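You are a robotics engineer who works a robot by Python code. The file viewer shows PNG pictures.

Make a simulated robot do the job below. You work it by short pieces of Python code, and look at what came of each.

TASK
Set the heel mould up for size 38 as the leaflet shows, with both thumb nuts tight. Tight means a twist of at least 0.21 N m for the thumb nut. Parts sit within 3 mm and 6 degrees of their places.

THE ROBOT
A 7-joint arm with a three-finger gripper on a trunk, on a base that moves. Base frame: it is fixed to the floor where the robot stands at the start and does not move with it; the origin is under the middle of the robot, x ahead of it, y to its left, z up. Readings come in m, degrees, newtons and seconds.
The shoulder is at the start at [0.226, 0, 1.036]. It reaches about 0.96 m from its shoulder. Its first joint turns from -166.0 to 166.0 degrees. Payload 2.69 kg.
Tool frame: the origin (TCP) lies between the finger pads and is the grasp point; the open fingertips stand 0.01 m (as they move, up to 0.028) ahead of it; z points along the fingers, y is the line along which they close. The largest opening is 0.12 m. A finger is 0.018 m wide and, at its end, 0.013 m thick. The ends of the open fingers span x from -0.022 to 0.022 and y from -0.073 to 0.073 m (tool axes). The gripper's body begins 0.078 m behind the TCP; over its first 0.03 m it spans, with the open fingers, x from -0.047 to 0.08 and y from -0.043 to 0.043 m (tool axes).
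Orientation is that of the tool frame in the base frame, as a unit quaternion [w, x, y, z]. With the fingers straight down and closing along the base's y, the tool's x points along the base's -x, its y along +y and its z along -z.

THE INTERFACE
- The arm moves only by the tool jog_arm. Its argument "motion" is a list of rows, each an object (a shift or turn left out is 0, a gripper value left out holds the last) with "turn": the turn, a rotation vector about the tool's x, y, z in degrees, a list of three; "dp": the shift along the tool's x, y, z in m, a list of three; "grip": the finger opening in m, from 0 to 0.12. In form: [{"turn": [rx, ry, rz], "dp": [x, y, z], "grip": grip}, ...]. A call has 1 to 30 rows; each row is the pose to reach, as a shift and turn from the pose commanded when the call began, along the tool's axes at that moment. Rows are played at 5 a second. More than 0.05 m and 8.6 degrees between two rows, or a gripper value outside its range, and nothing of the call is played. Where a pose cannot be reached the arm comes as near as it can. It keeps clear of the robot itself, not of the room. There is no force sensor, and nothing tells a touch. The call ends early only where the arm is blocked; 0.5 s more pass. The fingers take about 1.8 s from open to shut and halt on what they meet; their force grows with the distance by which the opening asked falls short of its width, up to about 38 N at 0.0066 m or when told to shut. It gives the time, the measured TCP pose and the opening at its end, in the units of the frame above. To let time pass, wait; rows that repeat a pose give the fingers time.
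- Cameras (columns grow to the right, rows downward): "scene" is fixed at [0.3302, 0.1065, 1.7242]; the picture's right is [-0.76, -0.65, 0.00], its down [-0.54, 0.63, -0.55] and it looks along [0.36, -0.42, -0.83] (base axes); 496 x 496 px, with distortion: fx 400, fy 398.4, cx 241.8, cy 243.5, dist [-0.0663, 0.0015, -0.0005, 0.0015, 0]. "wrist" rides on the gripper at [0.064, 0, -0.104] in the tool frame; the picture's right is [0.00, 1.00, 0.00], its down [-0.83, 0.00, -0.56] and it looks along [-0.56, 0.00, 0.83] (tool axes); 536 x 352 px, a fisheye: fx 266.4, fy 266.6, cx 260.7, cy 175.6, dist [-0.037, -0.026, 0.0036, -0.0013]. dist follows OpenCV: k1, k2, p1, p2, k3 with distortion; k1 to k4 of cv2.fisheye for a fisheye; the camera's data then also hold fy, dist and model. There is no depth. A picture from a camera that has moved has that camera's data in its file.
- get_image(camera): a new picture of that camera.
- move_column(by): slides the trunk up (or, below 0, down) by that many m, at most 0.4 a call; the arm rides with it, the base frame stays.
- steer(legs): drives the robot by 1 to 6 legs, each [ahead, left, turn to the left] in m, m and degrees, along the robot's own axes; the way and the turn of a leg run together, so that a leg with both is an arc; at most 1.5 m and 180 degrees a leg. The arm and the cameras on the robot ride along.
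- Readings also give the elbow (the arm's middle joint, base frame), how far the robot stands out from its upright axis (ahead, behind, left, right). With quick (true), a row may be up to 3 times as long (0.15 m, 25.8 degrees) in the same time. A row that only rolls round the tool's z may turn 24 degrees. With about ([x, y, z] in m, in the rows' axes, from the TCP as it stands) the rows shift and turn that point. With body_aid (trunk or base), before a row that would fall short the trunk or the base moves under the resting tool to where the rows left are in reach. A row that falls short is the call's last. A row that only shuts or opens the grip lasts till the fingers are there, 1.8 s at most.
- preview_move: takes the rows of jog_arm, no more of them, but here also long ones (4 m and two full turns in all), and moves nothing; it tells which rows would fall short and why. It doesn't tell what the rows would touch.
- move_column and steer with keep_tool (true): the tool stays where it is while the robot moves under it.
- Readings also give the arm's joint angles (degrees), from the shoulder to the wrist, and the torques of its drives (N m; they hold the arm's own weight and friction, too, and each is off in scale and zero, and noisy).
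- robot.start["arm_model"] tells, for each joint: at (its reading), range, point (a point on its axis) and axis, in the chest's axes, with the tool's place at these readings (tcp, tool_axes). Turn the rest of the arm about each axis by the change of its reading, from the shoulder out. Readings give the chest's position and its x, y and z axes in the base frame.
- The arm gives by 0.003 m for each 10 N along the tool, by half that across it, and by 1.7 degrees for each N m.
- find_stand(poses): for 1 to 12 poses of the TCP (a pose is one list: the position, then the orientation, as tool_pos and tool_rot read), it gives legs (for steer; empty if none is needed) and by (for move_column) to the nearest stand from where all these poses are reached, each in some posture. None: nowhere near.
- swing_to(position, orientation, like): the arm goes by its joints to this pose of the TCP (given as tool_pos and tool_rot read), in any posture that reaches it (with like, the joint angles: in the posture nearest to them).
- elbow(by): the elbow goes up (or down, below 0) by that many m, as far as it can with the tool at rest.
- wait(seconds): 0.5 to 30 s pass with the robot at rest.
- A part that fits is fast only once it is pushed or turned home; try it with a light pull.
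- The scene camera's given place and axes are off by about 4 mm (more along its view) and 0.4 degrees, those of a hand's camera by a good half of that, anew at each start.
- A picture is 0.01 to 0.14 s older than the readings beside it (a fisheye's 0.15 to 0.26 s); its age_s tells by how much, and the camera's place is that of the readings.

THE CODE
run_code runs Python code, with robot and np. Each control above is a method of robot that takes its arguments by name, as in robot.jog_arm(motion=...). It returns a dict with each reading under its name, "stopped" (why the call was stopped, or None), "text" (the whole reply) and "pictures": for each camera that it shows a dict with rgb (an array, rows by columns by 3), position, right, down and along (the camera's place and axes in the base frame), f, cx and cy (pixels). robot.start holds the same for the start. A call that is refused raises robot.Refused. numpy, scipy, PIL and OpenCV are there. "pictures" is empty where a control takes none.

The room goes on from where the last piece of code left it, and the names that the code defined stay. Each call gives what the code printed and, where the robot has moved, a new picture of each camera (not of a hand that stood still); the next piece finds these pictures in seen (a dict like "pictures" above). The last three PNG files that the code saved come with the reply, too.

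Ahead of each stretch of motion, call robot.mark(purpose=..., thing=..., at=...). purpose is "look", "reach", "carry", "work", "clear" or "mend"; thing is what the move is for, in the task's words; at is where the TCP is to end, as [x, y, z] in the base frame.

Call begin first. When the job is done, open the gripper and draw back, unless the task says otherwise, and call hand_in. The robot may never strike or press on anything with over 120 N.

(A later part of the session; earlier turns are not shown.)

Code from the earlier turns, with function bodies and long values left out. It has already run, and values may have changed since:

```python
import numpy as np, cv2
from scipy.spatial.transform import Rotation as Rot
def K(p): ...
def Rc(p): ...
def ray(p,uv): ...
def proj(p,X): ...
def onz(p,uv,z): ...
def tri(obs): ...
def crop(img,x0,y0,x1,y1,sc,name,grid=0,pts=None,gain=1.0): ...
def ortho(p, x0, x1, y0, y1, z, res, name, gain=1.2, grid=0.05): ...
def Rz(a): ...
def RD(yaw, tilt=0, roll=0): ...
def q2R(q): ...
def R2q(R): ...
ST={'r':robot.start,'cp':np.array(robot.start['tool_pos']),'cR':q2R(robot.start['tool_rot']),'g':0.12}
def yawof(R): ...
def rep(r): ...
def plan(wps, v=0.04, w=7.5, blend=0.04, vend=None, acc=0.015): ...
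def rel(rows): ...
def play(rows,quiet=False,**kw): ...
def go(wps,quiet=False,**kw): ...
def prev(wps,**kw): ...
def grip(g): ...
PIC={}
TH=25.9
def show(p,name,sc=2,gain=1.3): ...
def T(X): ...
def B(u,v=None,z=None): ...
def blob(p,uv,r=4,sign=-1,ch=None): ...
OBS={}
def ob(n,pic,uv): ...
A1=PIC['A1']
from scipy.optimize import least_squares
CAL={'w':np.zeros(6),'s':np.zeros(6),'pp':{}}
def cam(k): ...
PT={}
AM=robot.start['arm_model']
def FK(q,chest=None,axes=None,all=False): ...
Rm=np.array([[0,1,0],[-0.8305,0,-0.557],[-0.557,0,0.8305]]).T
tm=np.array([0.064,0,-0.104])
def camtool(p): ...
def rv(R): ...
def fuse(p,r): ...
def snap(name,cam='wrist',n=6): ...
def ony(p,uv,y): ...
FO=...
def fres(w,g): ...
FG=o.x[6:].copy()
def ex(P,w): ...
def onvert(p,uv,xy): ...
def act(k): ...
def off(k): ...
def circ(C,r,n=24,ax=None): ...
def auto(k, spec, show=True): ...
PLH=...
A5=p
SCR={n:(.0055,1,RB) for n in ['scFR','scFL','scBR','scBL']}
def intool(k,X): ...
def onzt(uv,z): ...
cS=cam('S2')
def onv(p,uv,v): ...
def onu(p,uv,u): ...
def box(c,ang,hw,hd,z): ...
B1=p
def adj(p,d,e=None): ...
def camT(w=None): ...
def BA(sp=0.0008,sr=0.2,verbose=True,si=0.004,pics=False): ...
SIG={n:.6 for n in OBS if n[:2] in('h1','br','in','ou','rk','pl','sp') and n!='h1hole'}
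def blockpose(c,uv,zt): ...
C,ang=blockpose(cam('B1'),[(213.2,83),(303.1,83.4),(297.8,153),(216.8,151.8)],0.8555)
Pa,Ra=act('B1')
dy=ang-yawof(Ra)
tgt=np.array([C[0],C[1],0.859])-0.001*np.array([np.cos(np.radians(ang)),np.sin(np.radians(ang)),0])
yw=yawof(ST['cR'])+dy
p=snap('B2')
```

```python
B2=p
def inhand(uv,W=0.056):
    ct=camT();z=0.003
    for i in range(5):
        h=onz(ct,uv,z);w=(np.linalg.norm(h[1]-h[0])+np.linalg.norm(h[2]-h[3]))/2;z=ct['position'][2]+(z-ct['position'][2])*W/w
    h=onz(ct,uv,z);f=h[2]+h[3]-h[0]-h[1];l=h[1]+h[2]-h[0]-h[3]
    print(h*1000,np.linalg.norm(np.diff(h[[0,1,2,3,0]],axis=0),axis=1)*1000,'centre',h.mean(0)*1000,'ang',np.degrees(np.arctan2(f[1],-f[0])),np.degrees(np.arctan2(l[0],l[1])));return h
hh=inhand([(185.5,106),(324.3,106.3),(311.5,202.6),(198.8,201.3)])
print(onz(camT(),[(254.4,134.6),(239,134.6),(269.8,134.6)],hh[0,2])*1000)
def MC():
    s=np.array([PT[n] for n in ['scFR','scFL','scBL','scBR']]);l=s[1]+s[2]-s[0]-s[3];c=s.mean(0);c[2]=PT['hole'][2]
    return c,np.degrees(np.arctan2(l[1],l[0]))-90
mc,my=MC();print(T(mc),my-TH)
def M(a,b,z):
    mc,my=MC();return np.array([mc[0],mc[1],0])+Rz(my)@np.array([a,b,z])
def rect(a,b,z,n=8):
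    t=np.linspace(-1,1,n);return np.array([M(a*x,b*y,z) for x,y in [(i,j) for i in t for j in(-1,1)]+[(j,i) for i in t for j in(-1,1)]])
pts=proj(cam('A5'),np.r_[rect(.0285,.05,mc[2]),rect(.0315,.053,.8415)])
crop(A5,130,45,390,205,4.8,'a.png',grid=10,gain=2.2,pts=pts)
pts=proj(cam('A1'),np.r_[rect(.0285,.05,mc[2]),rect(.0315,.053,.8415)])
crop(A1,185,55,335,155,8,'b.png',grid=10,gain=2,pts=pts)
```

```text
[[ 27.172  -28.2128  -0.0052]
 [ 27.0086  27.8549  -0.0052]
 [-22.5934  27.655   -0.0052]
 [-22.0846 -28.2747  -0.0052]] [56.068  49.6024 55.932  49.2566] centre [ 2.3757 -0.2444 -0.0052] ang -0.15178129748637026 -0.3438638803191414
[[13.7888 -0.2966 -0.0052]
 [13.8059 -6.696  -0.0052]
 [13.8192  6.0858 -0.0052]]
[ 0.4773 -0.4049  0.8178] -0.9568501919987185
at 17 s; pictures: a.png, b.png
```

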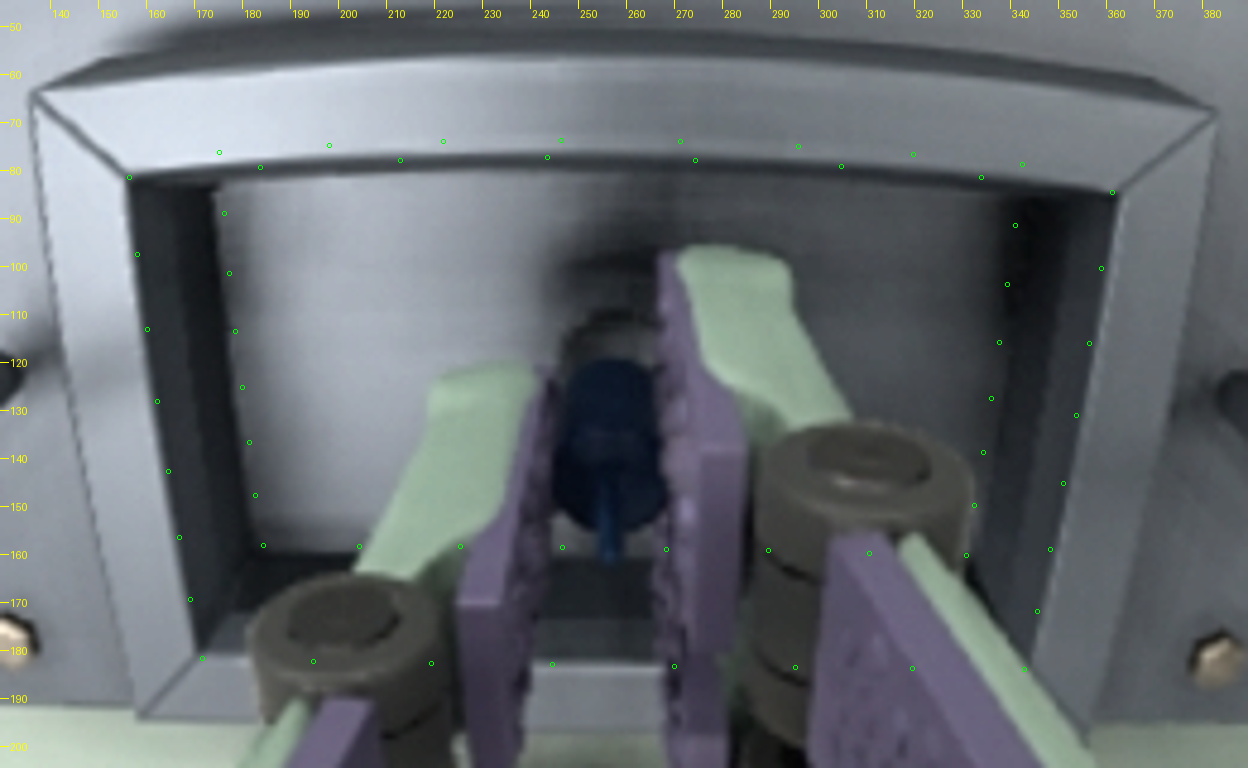

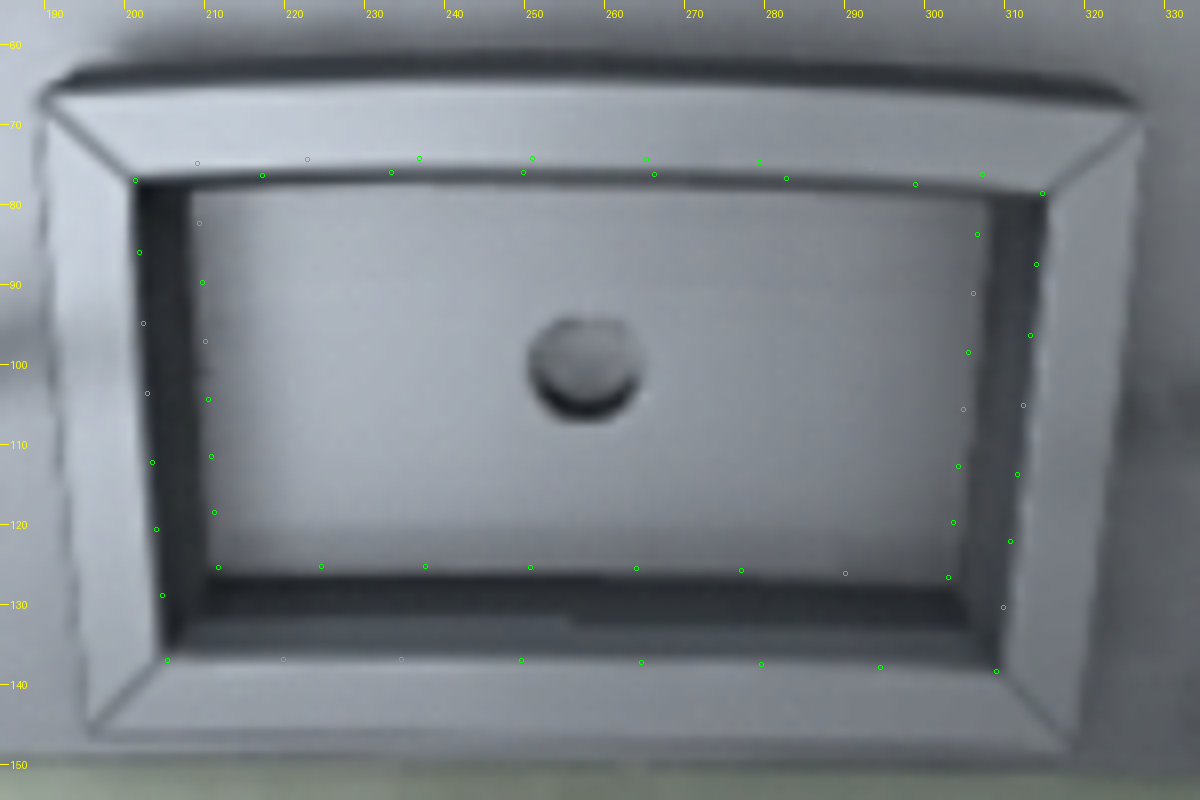

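```python
LF={n:(.002,-1,(1,0,0)) for n in ['l1','l2','o1','o2']}
auto('B2',LF)
BA(verbose=['l1','l2','o1','o2'],pics=['B1','B2'])
print(T(act('B2')[0]),T(act('B1')[0]),camT()['position'],T(cam('B1')['position']),T(cam('B2')['position']))
u1=[(213.2,83),(303.1,83.4),(297.8,153),(216.8,151.8)];u2=[(185.5,106),(324.3,106.3),(311.5,202.6),(198.8,201.3)]
for z in (.8555,.858,.860):
    blockpose(cam('B1'),u1,z);blockpose(cam('B2'),u2,z)
print([T(onz(cam('B2'),[(209.5,74),(255,69.5),(300,73.5)],z)) for z in (0.80,0.805)])
```

```text
B2 {'l1': [0.4, -0.4], 'l2': [0.2, -0.5], 'o1': [3.8, -1.7], 'o2': [4.2, -2.3]}
cost 58.3 w [2.12 0.74 5.24] [-0.07  0.07 -0.2 ] [ 0.001  -0.0011  0.0013 -0.0019] s [3.5  0.26 0.  ] [-0.07  0.17 -0.06] [-0.0005 -0.0014 -0.0005 -0.0002]
sd [0.0002 0.0004 0.001  0.0026 0.0029 0.001  0.0026 0.0023 0.0022 0.0017 0.0025 0.0026 0.0037 0.0034 0.0034 0.0017 0.0034 0.0036 0.0036 0.0039] g [ 8.744  12.8566  9.9575 28.3439 46.4376  0.1806  0.2907  1.6667]
B1 [-0.8   2.61  1.83] [0.12 0.   0.53]
B2 [ 0.34 -1.9  -1.44] [-0.1   0.15 -0.17]
l1 [ 0.5191 -0.7191  0.807 ] {'S0': [0.2, 0.0], 'W0': [0.1, 0.0], 'A1': [0.0, -0.0], 'B1': [-0.1, 0.1], 'B2': [0.1, -0.0]}
l2 [ 0.4953 -0.7212  0.8072] {'S0': [0.0, 0.1], 'W0': [0.1, -0.1], 'A1': [0.1, 0.0], 'B1': [-0.1, 0.2], 'B2': [0.0, -0.0]}
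o1 [ 0.6711 -0.5927  0.8064] {'S0': [0.0, -0.1], 'W0': [0.1, 0.0], 'A1': [0.1, 0.1], 'A5': [-0.0, -0.1], 'B2': [-0.0, 0.0]}
o2 [ 0.6644 -0.5697  0.8064] {'S0': [-0.0, -0.2], 'W0': [0.1, 0.1], 'A1': [-0.1, 0.0], 'A5': [0.1, 0.0], 'B1': [0.2, -0.2], 'B2': [-0.3, 0.1]}
[ 0.5122 -0.6111  0.8565] [ 0.511  -0.6066  0.9167] [ 0.0605  0.0021 -0.1001] [ 0.4925 -0.5501  1.0174] [ 0.4947 -0.5533  0.9566]
sides [0.0558 0.0495 0.0563 0.049 ] ang -70.02391380466406 -69.76513036698975 centre [ 0.5122 -0.6092  0.8555]
sides [0.0565 0.0499 0.0563 0.0497] ang -70.79099843235082 -70.78003184348944 centre [ 0.5113 -0.6095  0.8555]
sides [0.0549 0.0487 0.0554 0.0482] ang -70.02391380466408 -69.76513036698971 centre [ 0.5119 -0.6083  0.858 ]
sides [0.0551 0.0486 0.0549 0.0485] ang -70.7909984323509 -70.78003184348944 centre [ 0.5109 -0.6081  0.858 ]
sides [0.0542 0.0481 0.0547 0.0476] ang -70.02391380466408 -69.76513036698977 centre [ 0.5116 -0.6076  0.86  ]
sides [0.0539 0.0476 0.0538 0.0475] ang -70.7909984323508 -70.7800318434894 centre [ 0.5106 -0.607   0.86  ]
[array([[ 0.4759, -0.5939,  0.8   ],
       [ 0.5009, -0.5829,  0.8   ],
       [ 0.5266, -0.5758,  0.8   ]]), array([[ 0.4765, -0.5926,  0.805 ],
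       [ 0.5007, -0.582 ,  0.805 ],
       [ 0.5256, -0.5751,  0.805 ]])]
at 17 s; pictures: none, as the robot has not moved
```

```python
for k in ['A1','A2','A3','A5','A6','B1']: PIC[k]['sp']=0.002;PIC[k]['sr']=0.25
PIC['B1']['sp']=0.004;PIC['B1']['sr']=0.5
BA(sp=0.0007,sr=0.12,verbose=['hole','h1hole','nut1','studL','studR'],pics=True)
_snap=snap
def look(name,wait=0.5,n=6):
    r=robot.wait(seconds=wait);ST['r']=r;return _snap(name,n=n)
hh=inhand([(185.5,106),(324.3,106.3),(311.5,202.6),(198.8,201.3)])
mc,my=MC();hc=hh.mean(0)
Rp=RD(my-90+0.2)
tgt=M(0,0.0252,0.8415+0.001+0.055+0.012)-Rp@hc;print(T(tgt))
wp=[(ST['cp']+[0,0,0.115],ST['cR'],None,0.03),(np.r_[tgt[:2],ST['cp'][2]+0.115],Rp,None),(tgt-off('B2'),Rp,None,0.025)]
prev(wp,blend=0.025)
```

```text
cost 38.5 w [2.11 0.43 5.57] [-0.11  0.13 -0.2 ] [ 0.0012 -0.0004  0.     -0.0025] s [3.62 1.55 1.34] [-0.04  0.16 -0.05] [-0.0001 -0.0009 -0.0003 -0.    ]
sd [0.0002 0.0004 0.001  0.0026 0.0029 0.001  0.0027 0.0024 0.0022 0.0018 0.0026 0.0027 0.004  0.0035 0.0035 0.0019 0.0035 0.0037 0.0037 0.0039] g [ 8.7291 12.8426  9.9192 28.2451 46.2092  0.0218  0.2138  1.7006]
A1 [-0.68  0.23 -0.24] [-0.01  0.16 -0.28]
A2 [-0.09 -0.07  0.85] [-0.09 -0.08 -0.02]
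A3 [-0.11  0.44  1.51] [-0.06 -0.   -0.06]
A5 [1.14 0.71 0.44] [ 0.06 -0.01 -0.  ]
A6 [-0.11  0.6   1.16] [-0.06  0.07  0.  ]
B1 [-0.83  4.58  3.65] [0.15 0.09 0.63]
B2 [ 0.12 -0.66 -0.32] [-0.03  0.03 -0.01]
W0 [ 0.    0.28 -0.21] [0.05 0.04 0.08]
nut1 [ 0.5786 -0.415   0.8144] {'A1': [0.0, -0.1], 'S0': [0.1, 0.0], 'A2': [-0.0, 0.1], 'A5': [-0.0, 0.0], 'A6': [0.0, -0.0]}
hole [ 0.4775 -0.404   0.8191] {'A1': [-0.0, 0.0], 'S0': [0.1, 0.1]}
studL [ 0.4786 -0.3182  0.9059] {'A1': [0.1, 0.1], 'S0': [0.2, -0.0], 'A5': [-0.0, -0.0]}
studR [ 0.4761 -0.4898  0.9056] {'A1': [-0.0, -0.1], 'S2': [-0.0, -0.0], 'A5': [0.0, 0.0]}
h1hole [ 0.508  -0.5968  0.8575] {'W0': [0.0, 0.0], 'A1': [0.0, 0.0], 'S2': [-0.0, -0.0], 'B1': [-0.0, 0.0]}
[[ 26.8375 -28.1747   0.6682]
 [ 26.6795  27.8526   0.6682]
 [-23.011   27.6807   0.6682]
 [-22.5194 -28.2897   0.6682]] [56.0274 49.6908 55.9726 49.357 ] centre [ 1.9967 -0.2328  0.6682] ang -0.1659105587557096 -0.3322832667324344
[ 0.4782 -0.3807  0.9102]
13 rows
every row is in reach
at 17 s; pictures: scene, wrist
```

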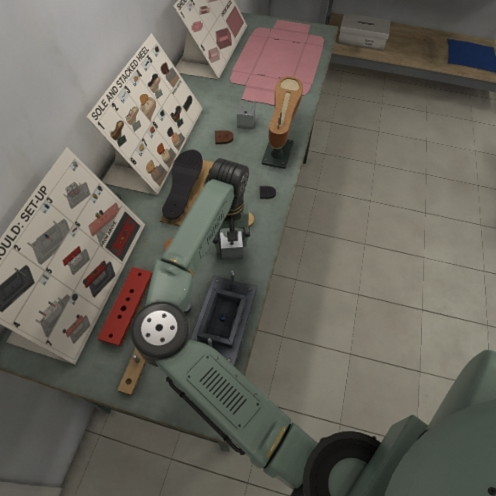

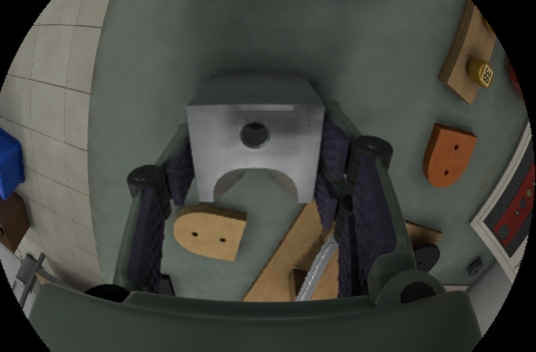

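```python
robot.mark(purpose='carry',thing='mould half',at=(tgt-[0,0,0.035]).tolist())
wp=[(ST['cp']+[0,0,0.122],ST['cR'],None,0.035),(np.r_[tgt[:2],ST['cp'][2]+0.122],Rp,None),(tgt-off('B2'),Rp,None,0.025)]
r=go(wp,blend=0.03)
p=look('B3')
pts=proj(cam('B3'),np.r_[rect(.0315,.0535,.8425),[PT[n] for n in ['scFR','scFL','scBR','scBL','studL','studR','nut1']]])
crop(p,0,0,536,352,2.4,'a.png',grid=20,gain=1.5,pts=pts)
crop(p,150,20,370,250,5,'b.png',grid=10,gain=1.8,pts=pts)
```

```text
t 20.2 pos [0.5969, -0.1338, 0.9111] yaw -64.68 z [-0.0017  0.0011 -1.    ] w 0.0558 stopped None
  meas-cmd mm [ 0.7  0.9 -0.4] rot [ 0.06  0.1  -0.17] q [-41.4, 94.9, 75.0, 122.2, 77.6, 100.0, 162.1] tq [-1.53, 15.25, -10.83, -1.26, -0.02, 0.27, 0.17] elbow [0.5157, 0.212, 1.0758]
B3 cam [ 0.5 -0.6  0.7] [-0.    0.23 -0.47] fk [ 1.9  0.  -0.6] [-0.07  0.12 -0.21] read [-0.5 -0.5 -0.4] [ 0.06  0.1  -0.17]
at 21 s; pictures: scene, wrist, a.png, b.png
```

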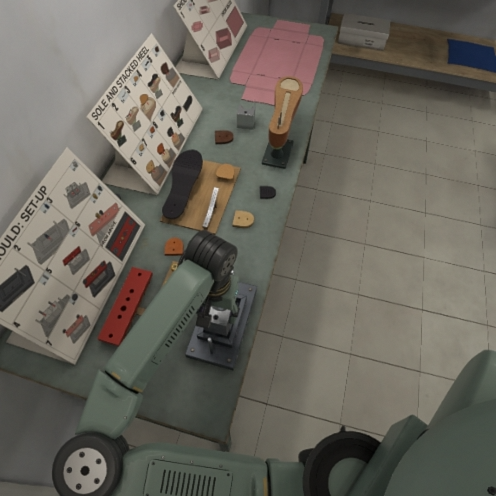

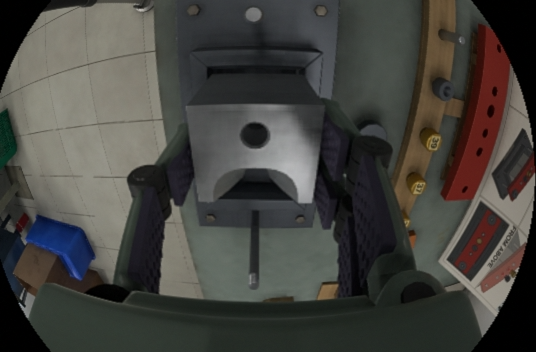

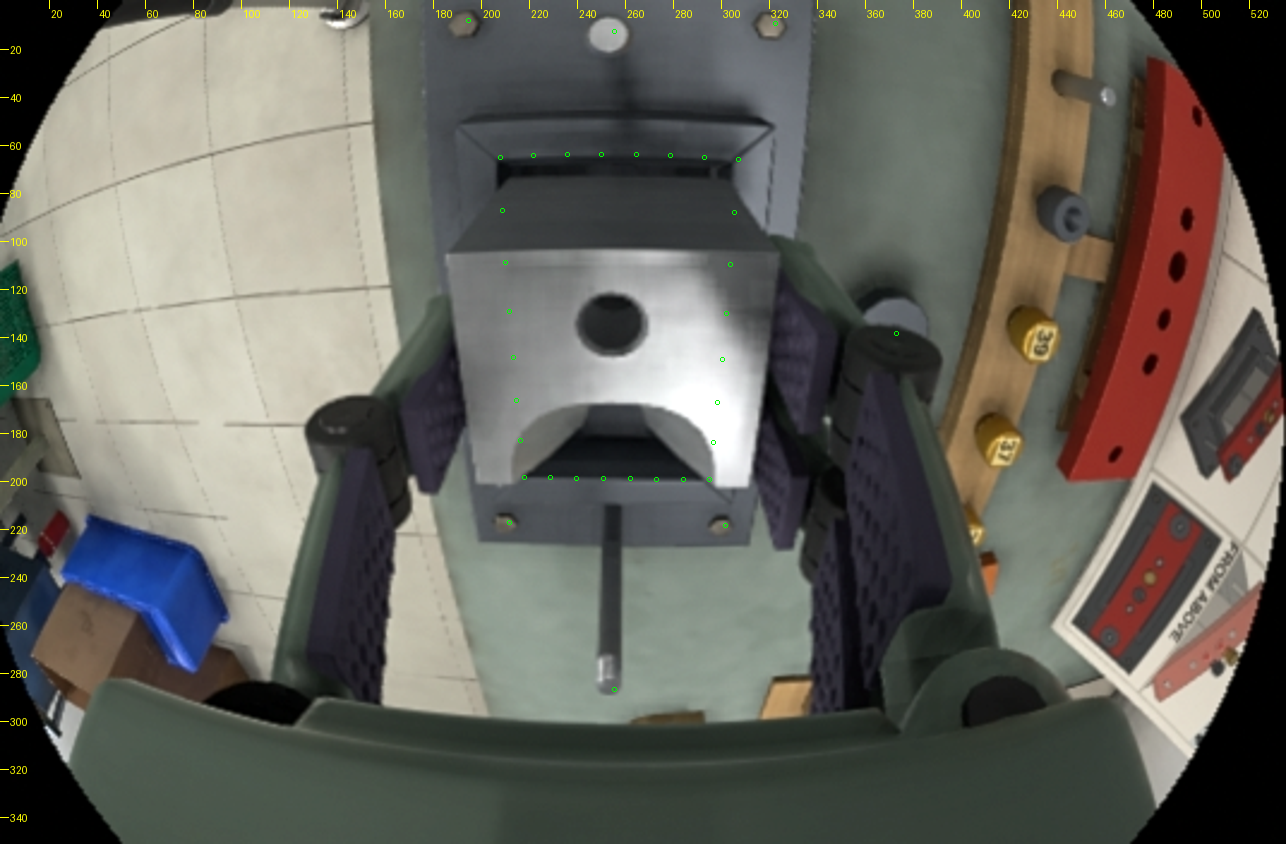

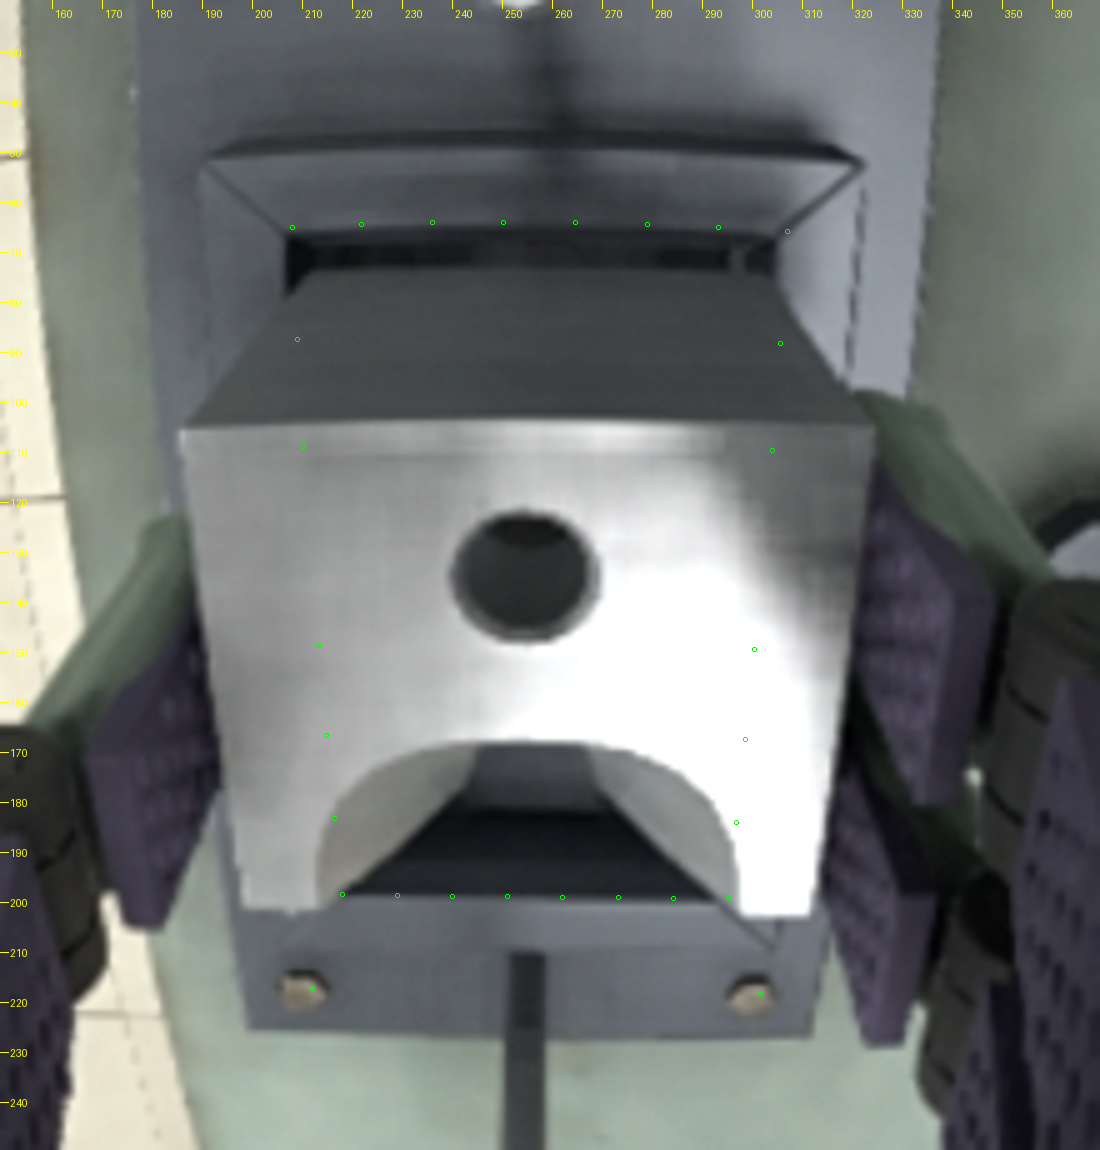

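```python
B3=p
auto('B3',{**SCR,**PLH,'studL':(.004,1,None),'dow1':(.0035,1,None)})
BA(sp=0.0007,sr=0.12,verbose=['hole','studL','studR','scFL','scFR','scBL','scBR','pL','pR'],pics=['B2','B3','A5'])
hh=inhand([(185.5,106),(324.3,106.3),(311.5,202.6),(198.8,201.3)]);hc=hh.mean(0)
def toM(X):
    mc,my=MC();return (np.array(X)-[mc[0],mc[1],0])@Rz(my)
P,R=act('B3');mc,my=MC()
top=P+hh@R.T;bot=P+(hh+[0,0,.055])@R.T
print(toM(top)*1000,'\n',toM(bot)*1000,'\n',toM(bot.mean(0))*1000,yawof(R)-my, R[:,2])
crop(B3,150,20,370,250,5,'b.png',grid=10,gain=1.8,pts=proj(cam('B3'),np.r_[rect(.0315,.0535,.8425),bot]))
```

```text
B3 {'scFR': [-1.9, 0.7], 'scFL': [-1.7, 1.7], 'scBR': [-1.7, 0.7], 'scBL': [-1.8, 1.0], 'pR': [-0.7, 0.7], 'pdR': [-0.5, 0.6], 'psm': [-0.4, 0.8], 'pbig': [-0.3, 0.9], 'pdL': [-0.2, 0.8], 'pL': [7.6, -3.8], 'studL': [-2.4, 1.5], 'dow1': [-1.3, 0.6]}
cost 104.9 w [2.19 0.51 4.85] [-0.03  0.2  -0.21] [ 0.0019  0.0013 -0.0008  0.0004] s [4.39 1.87 1.59] [-0.01  0.14 -0.06] [ 0.0005 -0.0011 -0.0002 -0.0001]
sd [0.0002 0.0004 0.001  0.0024 0.0027 0.001  0.0023 0.0021 0.0021 0.0015 0.0024 0.0025 0.0039 0.0034 0.0033 0.0018 0.0035 0.0036 0.0036 0.0039] g [ 8.769  12.8954  9.9279 28.3507 46.4104  0.2492  0.3148  1.7157]
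A5 [0.63 0.38 0.34] [ 0.03 -0.02 -0.01]
B2 [-0.14 -0.79 -0.42] [-0.03  0.04 -0.04]
B3 [0.65 0.28 0.07] [ 0.02 -0.01  0.07]
scFR [ 0.4315 -0.4974  0.8225] {'A1': [0.0, -0.1], 'S1': [-0.1, 0.1], 'W0': [0.1, 0.0], 'S2': [-0.1, 0.0], 'A5': [-0.0, -0.2], 'A6': [-0.1, -0.0], 'B3': [0.4, 0.1]}
scFL [ 0.4344 -0.3096  0.823 ] {'A1': [-0.2, -0.0], 'S0': [0.0, -0.1], 'A5': [0.1, -0.1], 'A6': [-0.0, 0.1], 'B3': [0.0, -0.1]}
scBR [ 0.519  -0.4988  0.8229] {'A1': [0.2, -0.1], 'S0': [0.1, -0.1], 'W0': [-0.2, -0.1], 'A5': [-0.0, 0.0], 'A6': [0.0, 0.0], 'B3': [0.0, 0.1]}
scBL [ 0.5225 -0.3111  0.8226] {'A1': [-0.1, -0.1], 'S0': [-0.0, 0.1], 'A5': [0.0, 0.1], 'A6': [0.0, -0.0], 'B3': [0.0, -0.0]}
pR [ 0.716  -0.4647  0.8261] {'A1': [-0.1, 0.1], 'S0': [0.0, -0.0], 'W0': [-0.1, -0.1], 'A2': [0.0, -0.1], 'A3': [0.1, 0.0], 'B1': [0.2, -0.1], 'B3': [-0.1, -0.0]}
pL [ 0.718  -0.2912  0.8277] {'A1': [0.9, 0.3], 'S0': [-0.1, 0.4], 'B3': [-6.9, 3.0]}
hole [ 0.4768 -0.4044  0.8194] {'A1': [-0.0, 0.1], 'S0': [0.1, 0.1]}
studL [ 0.4783 -0.3183  0.9058] {'A1': [0.1, 0.3], 'S0': [0.0, 0.1], 'A5': [-0.1, -0.0], 'B3': [-0.1, -0.0]}
studR [ 0.4753 -0.4901  0.906 ] {'A1': [-0.0, -0.1], 'S2': [0.0, -0.1], 'A5': [0.0, 0.0]}
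[[ 27.1388 -28.1626   0.1449]
 [ 26.9881  27.8706   0.1449]
 [-22.6863  27.6873   0.1449]
 [-22.2032 -28.2772   0.1449]] [56.0334 49.6748 55.9666 49.3421] centre [ 2.3093 -0.2205  0.1449] ang -0.17234555098999463 -0.32422035734727395
[[-27.0153  49.4281 911.3512]
 [ 29.0166  49.8429 911.3706]
 [ 29.3345   0.1693 911.2271]
 [-26.632    0.0878 911.2087]] 
 [[-26.9975  49.5871 856.3514]
 [ 29.0344  50.0018 856.3708]
 [ 29.3524   0.3283 856.2274]
 [-26.6141   0.2467 856.209 ]] 
 [  1.1938  25.041  856.2896] -89.42187169611395 [-0.0009  0.0028 -1.    ]
at 21 s; pictures: b.png
```

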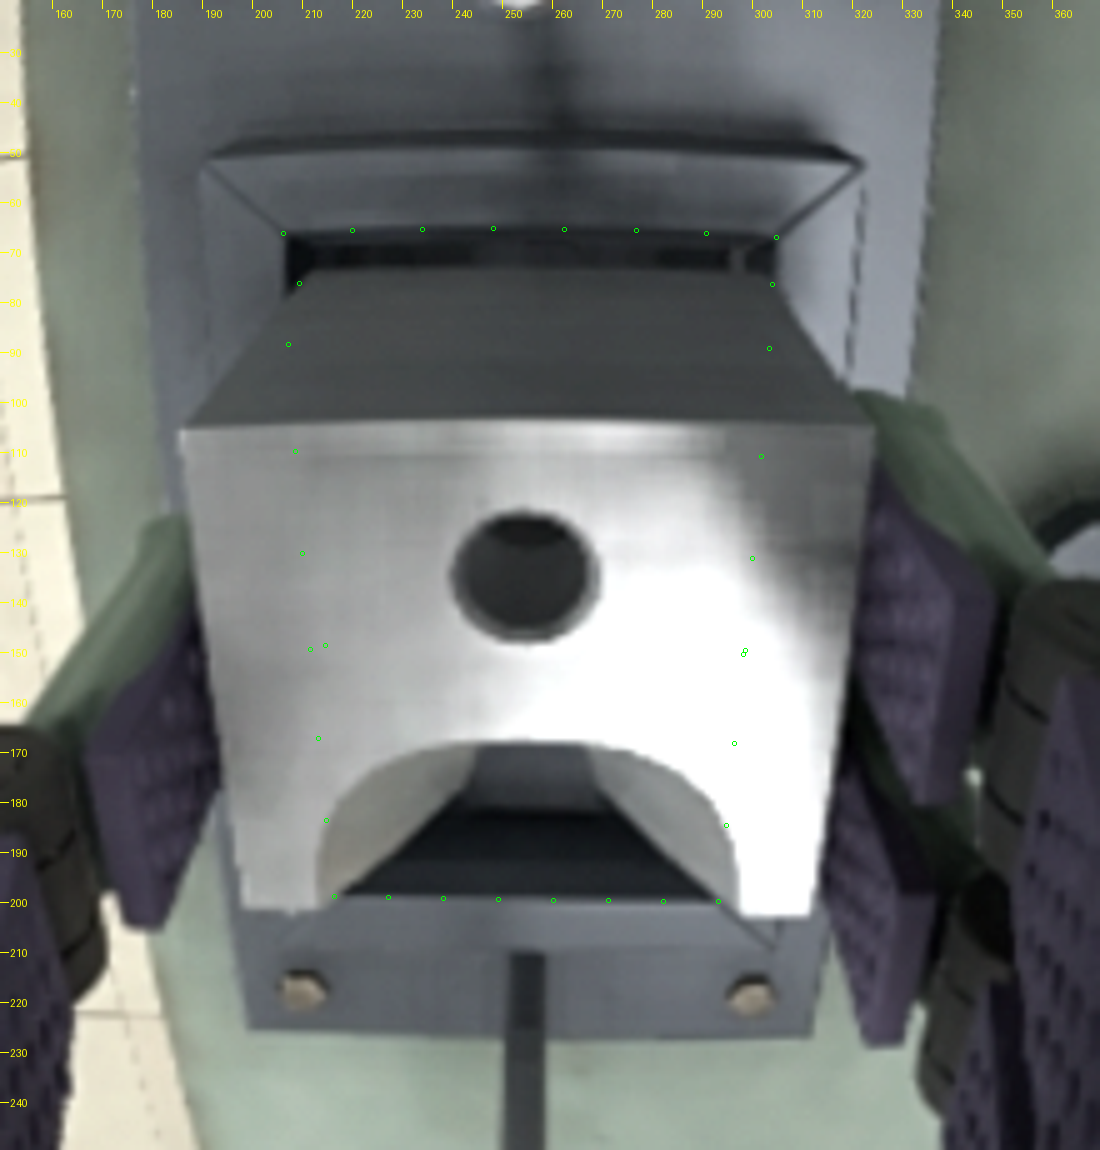

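```python
del OBS['pL']['B3']
BA(sp=0.0007,sr=0.12,verbose=False)
def onx(p,uv,x):
    d=ray(p,uv);return p['position']+d*(x-p['position'][0])/d[0]
hh=inhand([(185.5,106),(324.3,106.3),(311.5,202.6),(198.8,201.3)]);hc=hh.mean(0)
print(onx(camT(),(256,73.2),hh[:2,0].mean()))
P,R=act('B3');mc,my=MC()
bc=P+R@(hc+[0,0,.056]);d=M(0,0.0254,mc[2])-bc;print(T(d)*1000,yawof(R)-my)
Rn=RD(yawof(ST['cR'])-(yawof(R)-my+90-0.25))
base=ST['cp']+[d[0],d[1],0]
r=go([(base+[0,0,-0.008],Rn,None,0.01),(base+[0,0,d[2]-0.0005],Rn,None,0.009)],blend=0.003)
p=look('B4')
auto('B4',SCR);BA(sp=0.0007,sr=0.12,verbose=False,pics=['B4']);print(toM(act('B4')[0]+act('B4')[1]@hc)*1000)
crop(p,150,20,370,250,5,'b.png',grid=10,gain=1.8)
```

```text
cost 45.5 w [2.16 0.51 4.88] [-0.12  0.17 -0.21] [ 0.0028  0.0005  0.0006 -0.0018] s [4.39 1.46 1.91] [-0.03  0.13 -0.06] [ 0.0003 -0.0012 -0.0006  0.0001]
[[ 27.0791 -28.1727   0.2341]
 [ 26.9324  27.8641   0.2341]
 [-22.7495  27.6863   0.2341]
 [-22.2728 -28.2746   0.2341]] [56.037  49.6822 55.963  49.352 ] centre [ 2.2473 -0.2242  0.2341] ang -0.16180297259261997 -0.3189417220240712
[ 0.027  -0.0006  0.0611]
[ -1.1459   0.5536 -35.6806] -89.42608541691713
t 21.8 pos [0.5968, -0.1342, 0.8811] yaw -64.93 z [-0.0011 -0.0017 -1.    ] w 0.0558 stopped None
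  meas-cmd mm [1.9 0.5 5.8] rot [ 0.1  -0.06 -0.24] q [-42.0, 92.5, 78.7, 123.7, 81.4, 97.8, 162.4] tq [-1.96, 12.77, -4.41, 1.42, -0.09, 0.8, 0.08] elbow [0.517, 0.2148, 1.0617]
B4 cam [ 0.6 -1.7  4.3] [ 0.11  0.04 -0.39] fk [1.1 0.4 4.4] [ 0.04 -0.09 -0.11] read [ 1.9 -0.4  5.8] [ 0.1  -0.06 -0.24]
B4 {'scFR': [0.1, 0.5], 'scFL': [0.6, 0.3], 'scBR': [0.5, 0.2], 'scBL': [0.9, 0.3]}
cost 46.2 w [2.16 0.51 4.9 ] [-0.12  0.18 -0.21] [ 0.0031  0.0007  0.0006 -0.0019] s [4.34 1.34 1.93] [-0.03  0.13 -0.05] [ 0.0003 -0.0013 -0.0006  0.    ]
sd [0.0002 0.0004 0.0009 0.0024 0.0026 0.001  0.0022 0.0021 0.0021 0.0015 0.0024 0.0025 0.0039 0.0034 0.0033 0.0018 0.0035 0.0036 0.0036 0.0039] g [ 8.759  12.8831  9.9302 28.3122 46.365   0.1952  0.2715  1.7324]
B4 [-0.28  0.13 -0.19] [ 0.01 -0.    0.02]
[ -0.2399  25.0435 879.8842]
at 22 s; pictures: scene, wrist, b.png
```

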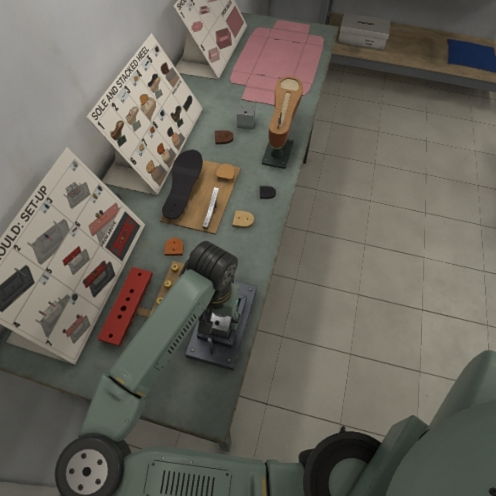

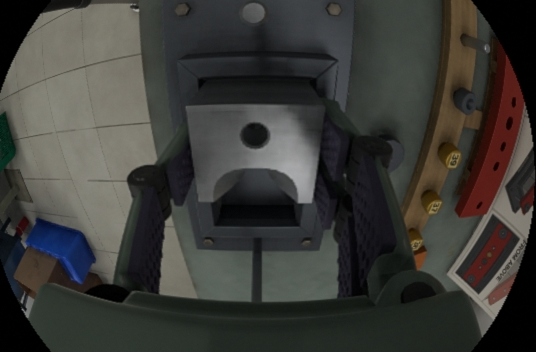

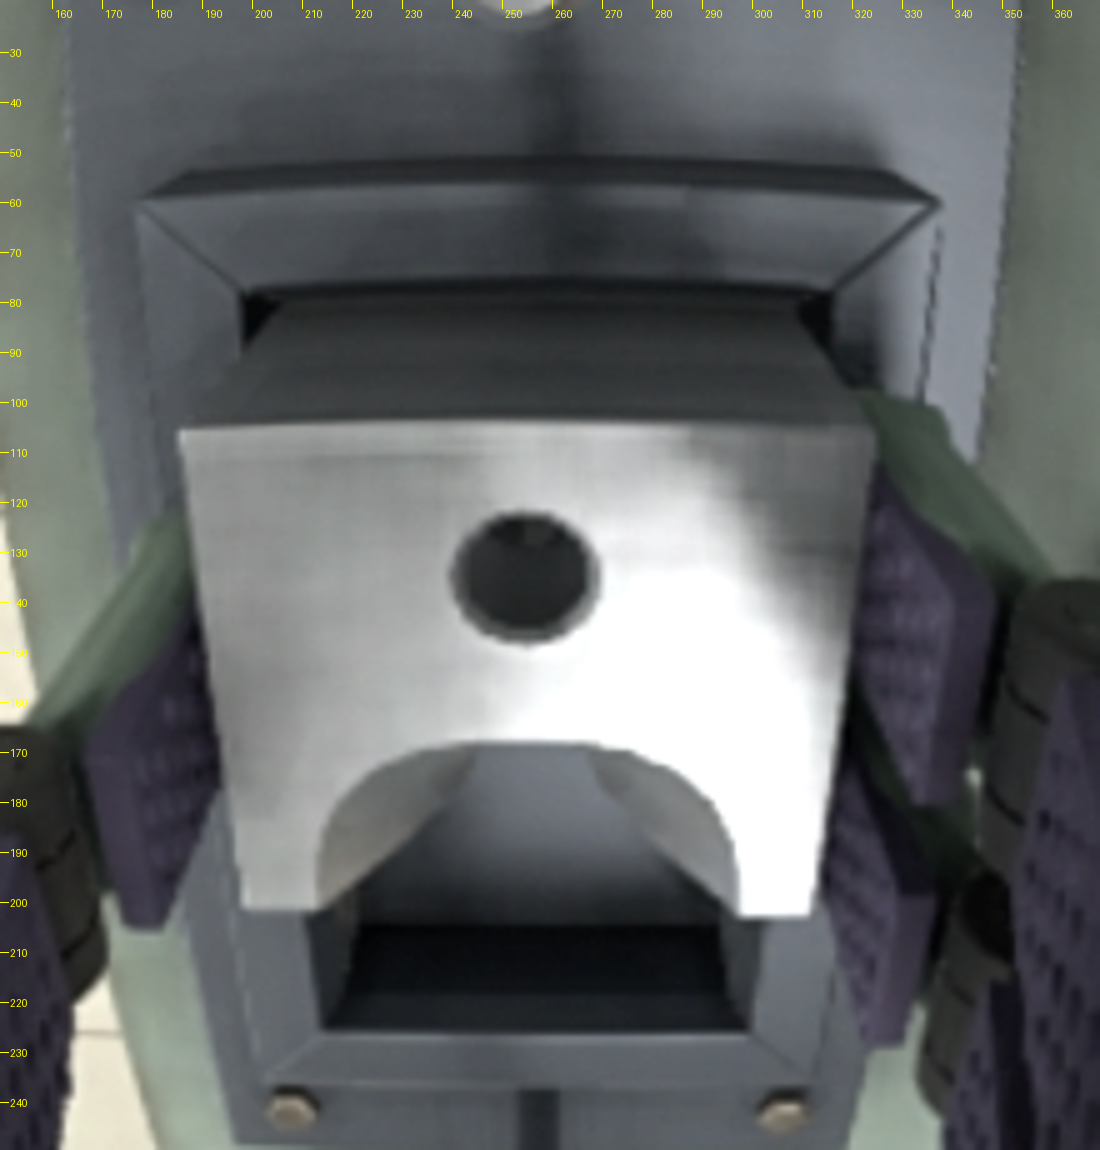

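```python
print(T(onz(cam('B3'),[(80,280),(95,258),(38,215),(5,140),(10,180),(130,5)],0.0)))
print(T(onz(cS,[(300,300),(490,300),(490,100),(320,120),(480,350)],0.0)))
def legfor(u,v,head):
    r=ST['r'];x,y,h=r['robot x, y, heading'];D=Rz(-h)[:2,:2]@(B(u,v,0)[:2]-[x,y]);ph=np.radians(head-h)
    V=np.eye(2) if abs(ph)<1e-4 else np.array([[np.sin(ph),-(1-np.cos(ph))],[1-np.cos(ph),np.sin(ph)]])/ph
    a=np.linalg.solve(V,D);return [float(a[0]),float(a[1]),float(head-h)]
print(legfor(0.0,-0.62,25))
poses=[list(B(0.603,-1.13,0.86))+R2q(RD(TH-85)),list(B(0.477,-0.43,0.88))+R2q(RD(TH+89)),list(B(0.887,-0.70,0.83))+R2q(RD(TH)),list(B(0.64,-0.257,0.84))+R2q(RD(TH)),list(B(0.718,-0.38,0.83))+R2q(RD(TH+89))]
print(robot.find_stand(poses=[[float(a) for a in x] for x in poses])['text'])
print(ST['r']['text'])
```

```text
[[-1.2299 -2.1767  0.    ]
 [-0.7844 -1.7477  0.    ]
 [-1.2356 -1.3567  0.    ]
 [-1.289  -0.6961  0.    ]
 [-1.4569 -1.0324  0.    ]
 [-0.0352 -0.1854  0.    ]]
[[ 0.2711 -0.9103  0.    ]
 [-0.6285 -1.1387 -0.    ]
 [-0.7797 -2.7917  0.    ]
 [ 0.368  -2.2274  0.    ]
 [-0.5646 -0.8655  0.    ]]
[0.14848963426064696, -0.6039981232992051, 24.9]
legs: [[0.375, -0.45, 0.0]]
by: 0.0
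time: 22.3
tool_pos: [0.5968, -0.1342, 0.8811]
tool_rot: [0.0, 0.537, 0.844, -0.001]
width: 0.0558
joint angles: [-41.9, 92.6, 78.6, 123.7, 81.4, 97.9, 162.4]
joint torques: [-2.17, 13.32, -4.56, 0.73, -0.19, 0.97, 0.09]
elbow: [0.517, 0.2148, 1.0617]
trunk travel left (down, up): [-0.613, 0.0]
robot x, y, heading: [-0.0032, -0.0048, 0.1]
stands out: [0.648, 0.306, 0.306, 0.306]
chest position: [0.1252, 0.0007, 1.0363]
chest axes: [[1.0, 0.0, 0.0006], [0.0, 1.0, 0.0], [-0.0006, 0.0, 1.0]]
at 22 s; pictures: scene, wrist
```

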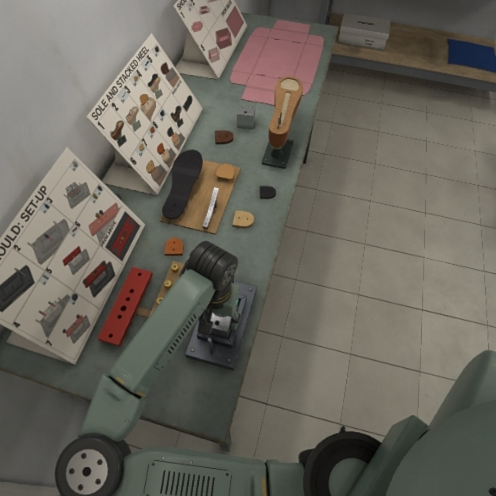

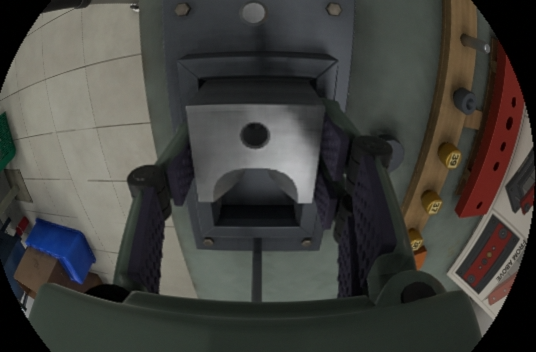

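```python
q=np.array(AM['at']);
for j4 in (2,10,20,30,40,60,120,135,147):
    q[3]=j4;P,Rt,pts=FK(q,all=True);print(j4,np.linalg.norm(pts[5]-pts[1]).round(4),end='; ')
print()
lo,hi=np.array(AM['range']).T
def IK(P,R,chest,axes,q0):
    def f(q):
        p,r=FK(q,chest,axes);return np.r_[(p-P)*100,Rot.from_matrix(R.T@r).as_rotvec()*30,(q-q0)*0.0005]
    o=least_squares(f,np.clip(q0,lo+1e-3,hi-1e-3),bounds=(lo,hi));p,r,pts=FK(o.x,chest,axes,all=True);return o.x,np.linalg.norm(p-P),pts[3]
ax=Rz(25).T;ch=B(0.01,-0.62,0)+Rz(25)@np.array([0.1265,0,1.0355])
q0=np.array(ST['r']['joint angles'])
for n,P,R in [('h2',B(0.603,-1.13,0.86),RD(TH-85)),('slot',B(0.477,-0.43,0.88),RD(TH+89)),('dow',B(0.64,-0.257,0.84),RD(TH)),('pl',B(0.718,-0.38,0.83),RD(TH+89)),('stR',B(0.476,-0.49,0.92),RD(TH)),('stL',B(0.478,-0.318,0.92),RD(TH)),('nut2',B(0.887,-0.70,0.83),RD(TH))]:
    q,e,el=IK(P,R,ch,ax,q0);q0=q;print(n,q.round(0),round(e,4),T(el).round(2))
```

```text
2 0.7212; 10 0.7235; 20 0.7214; 30 0.7138; 40 0.7008; 60 0.6589; 120 0.4211; 135 0.3407; 147 0.2721; 
h2 [ 17.  93.  84.  74.  90.  96. 172.] 0.0071 [ 0.57 -0.77  1.06]
slot [-107.   86.   73.  139.   79.  104.   58.] 0.0 [ 0.17 -0.27  1.02]
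dow [-90.  91.  85.  95.  90.  95. 172.] 0.0077 [ 0.28 -0.26  1.04]
pl [-75.  90.  86.  95.  90.  94.  70.] 0.0 [ 0.37 -0.29  1.04]
stR [-96.  82.  62. 142.  72. 113. 131.] 0.0 [ 0.24 -0.26  1.  ]
stL [-109.   82.   65.  123.   83.  115.  166.] 0.0 [ 0.15 -0.27  1.  ]
nut2 [-24.  86.  78.  61.  99.  99. 143.] 0.0 [ 0.58 -0.51  1.02]
at 22 s; pictures: none, as the robot has not moved
```

```python
robot.mark(purpose='clear',thing='mould half',at=(ST['cp']+[0,0,0.12]).tolist())
play([(ST['cp']+[0,0,0.003],ST['cR'],0.056),(ST['cp']+[0,0,0.004],ST['cR'],0.07),(ST['cp']+[0,0,0.005],ST['cR'],0.076)],quiet=True)
r=go([(np.r_[ST['cp'][:2],1.0],ST['cR'],0.085)])
p=look('B5')
crop(p,150,0,370,200,5,'b.png',grid=10,gain=1.5)
```

```text
t 25.4 pos [0.5944, -0.1336, 0.9997] yaw -65.09 z [-0.0044  0.0005 -1.    ] w 0.0843 stopped None
  meas-cmd mm [-0.5  1.1 -0.3] rot [ 0.22  0.13 -0.08] q [-39.9, 101.4, 65.5, 116.0, 68.0, 106.3, 163.2] tq [-0.95, 14.95, -8.3, -2.56, 0.11, 0.15, 0.19] elbow [0.5155, 0.2007, 1.1248]
B5 cam [ 0.5 -0.3 -0.7] [ 0.29  0.23 -0.44] fk [ 1.2  0.4 -0.2] [ 0.22  0.08 -0.2 ] read [ 0.   1.1 -0.4] [ 0.22  0.13 -0.08]
at 26 s; pictures: scene, wrist, b.png
```

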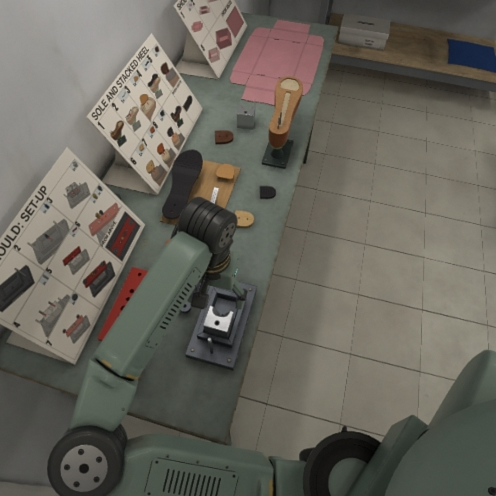

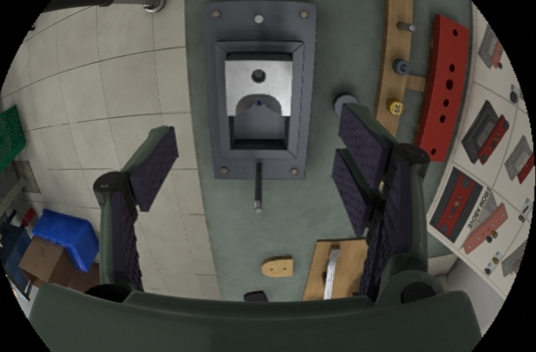

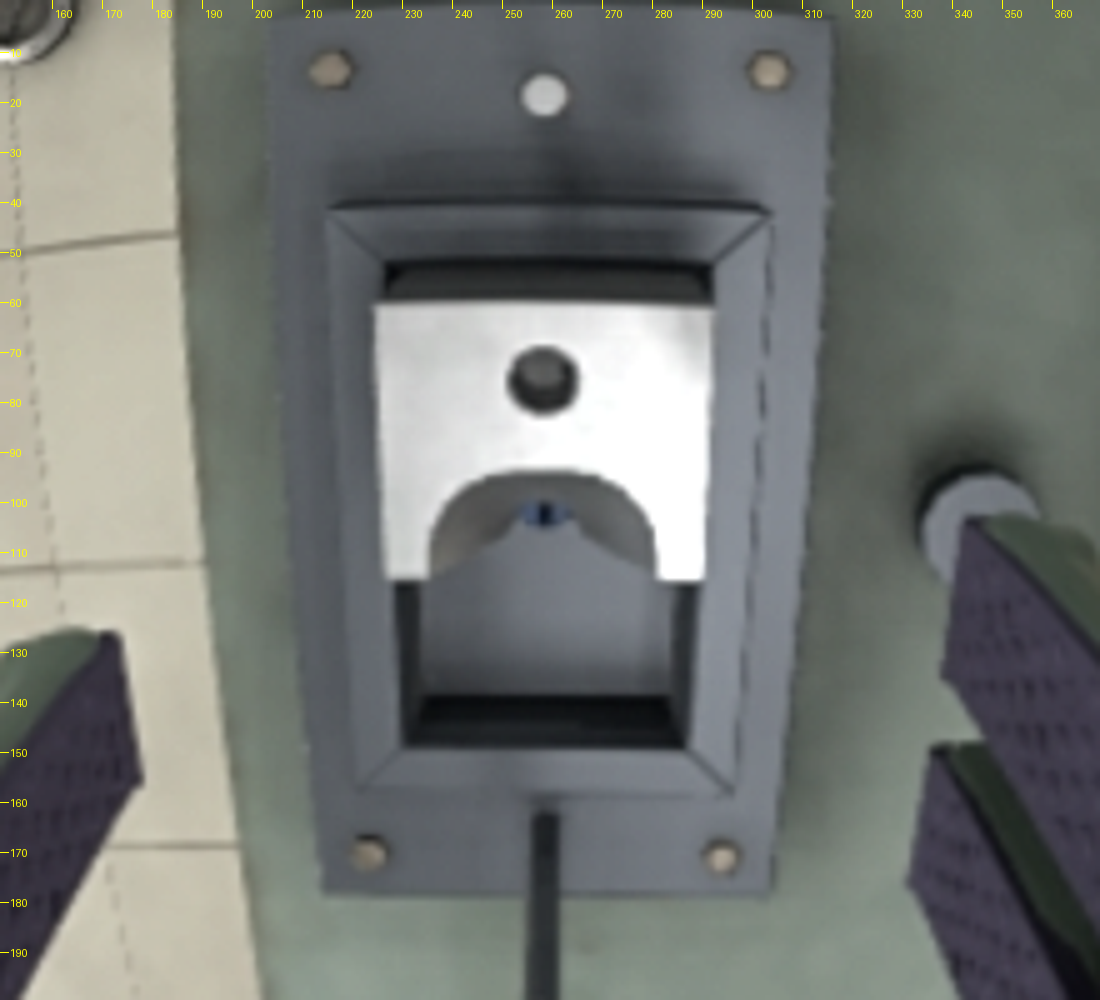

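```python
B5=p
auto('B5',{**SCR,**{n:PLH[n] for n in PLH},'studL':(.004,1,None),'dow1':(.0035,1,None),'l1':LF['l1'],'l2':LF['l2']})
BA(sp=0.0007,sr=0.12,verbose=['hole','pL','studL'],pics=['B5'])
hA=onz(cam('B5'),[(224.4,60.6),(292.2,60.6),(290.4,115.8),(226.8,115.3)],PT['hole'][2]+0.060);print(toM(hA)*1000,toM(onz(cam('B5'),blob(B5,(258.2,75.5),7.5),PT['hole'][2]+0.060))*1000)
crop(B5,420,0,536,290,4,'a.png',grid=10,gain=1.4)
robot.mark(purpose='reach',thing='mould half',at=B(0.603,-1.13,0.86).tolist())
leg=legfor(0.015,-0.68,25.0);print(leg)
r=robot.steer(legs=[leg]);print(r['text']);ST['r']=r
```

```text
B5 {'scFR': [-0.5, 0.0], 'scFL': [-0.4, 0.2], 'scBR': [-0.5, 0.2], 'scBL': [-0.7, 0.1], 'pR': [-0.4, -0.0], 'pdR': [-0.4, -0.0], 'psm': [-0.5, -0.2], 'pbig': [-0.5, -0.0], 'pdL': [-0.5, -0.1], 'pL': [-0.3, -0.0], 'studL': [-0.7, 0.2], 'dow1': [-0.8, 0.0], 'l1': [-0.6, 0.4], 'l2': [-0.6, -0.0]}
cost 48.4 w [2.13 0.54 4.81] [-0.11  0.2  -0.22] [ 0.0032  0.0008  0.0005 -0.0018] s [4.3  1.02 1.8 ] [-0.04  0.12 -0.05] [ 0.0001 -0.0016 -0.0007 -0.0001]
sd [0.0002 0.0004 0.0009 0.0023 0.0025 0.001  0.0021 0.002  0.002  0.0014 0.0023 0.0024 0.0038 0.0034 0.0033 0.0017 0.0034 0.0036 0.0036 0.0039] g [ 8.7631 12.8882  9.9349 28.3321 46.4019  0.2262  0.2855  1.7281]
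B5 [0.38 0.03 0.13] [ 0.03 -0.04  0.02]
pL [ 0.719  -0.2924  0.8262] {'A1': [-0.0, 0.1], 'S0': [-0.0, 0.0], 'B5': [-0.1, 0.0]}
hole [ 0.477  -0.4044  0.8193] {'A1': [-0.0, 0.0], 'S0': [0.1, 0.1]}
studL [ 0.4783 -0.3184  0.9058] {'A1': [0.1, 0.3], 'S0': [0.0, 0.1], 'A5': [-0.2, -0.0], 'B3': [-0.1, -0.0], 'B5': [-0.0, -0.1]}
[[-28.1898  50.1174 879.3242]
 [ 27.5188  50.3869 879.3242]
 [ 28.2517   0.3817 879.3242]
 [-27.9088   0.4536 879.3242]] [ -0.3438  36.4269 879.3242]
[0.17716334805373482, -0.6593478469699401, 24.9]
time: 31.3
tool_pos: [0.9085, -0.467, 0.9994]
tool_rot: [-0.003, 0.342, 0.94, 0.0]
width: 0.0843
joint angles: [-39.9, 101.4, 65.5, 116.0, 68.0, 106.3, 163.2]
joint torques: [-1.52, 15.1, -8.66, -2.18, 0.17, 0.28, 0.12]
elbow: [0.6935, -0.1982, 1.1215]
trunk travel left (down, up): [-0.614, -0.001]
robot x, y, heading: [0.3116, -0.5954, 25.0]
stands out: [0.661, 0.306, 0.306, 0.306]
chest position: [0.4264, -0.544, 1.0361]
chest axes: [[0.9064, 0.4225, 0.0], [-0.4225, 0.9064, 0.0005], [0.0003, -0.0004, 1.0]]
at 31 s; pictures: scene, wrist, a.png
```

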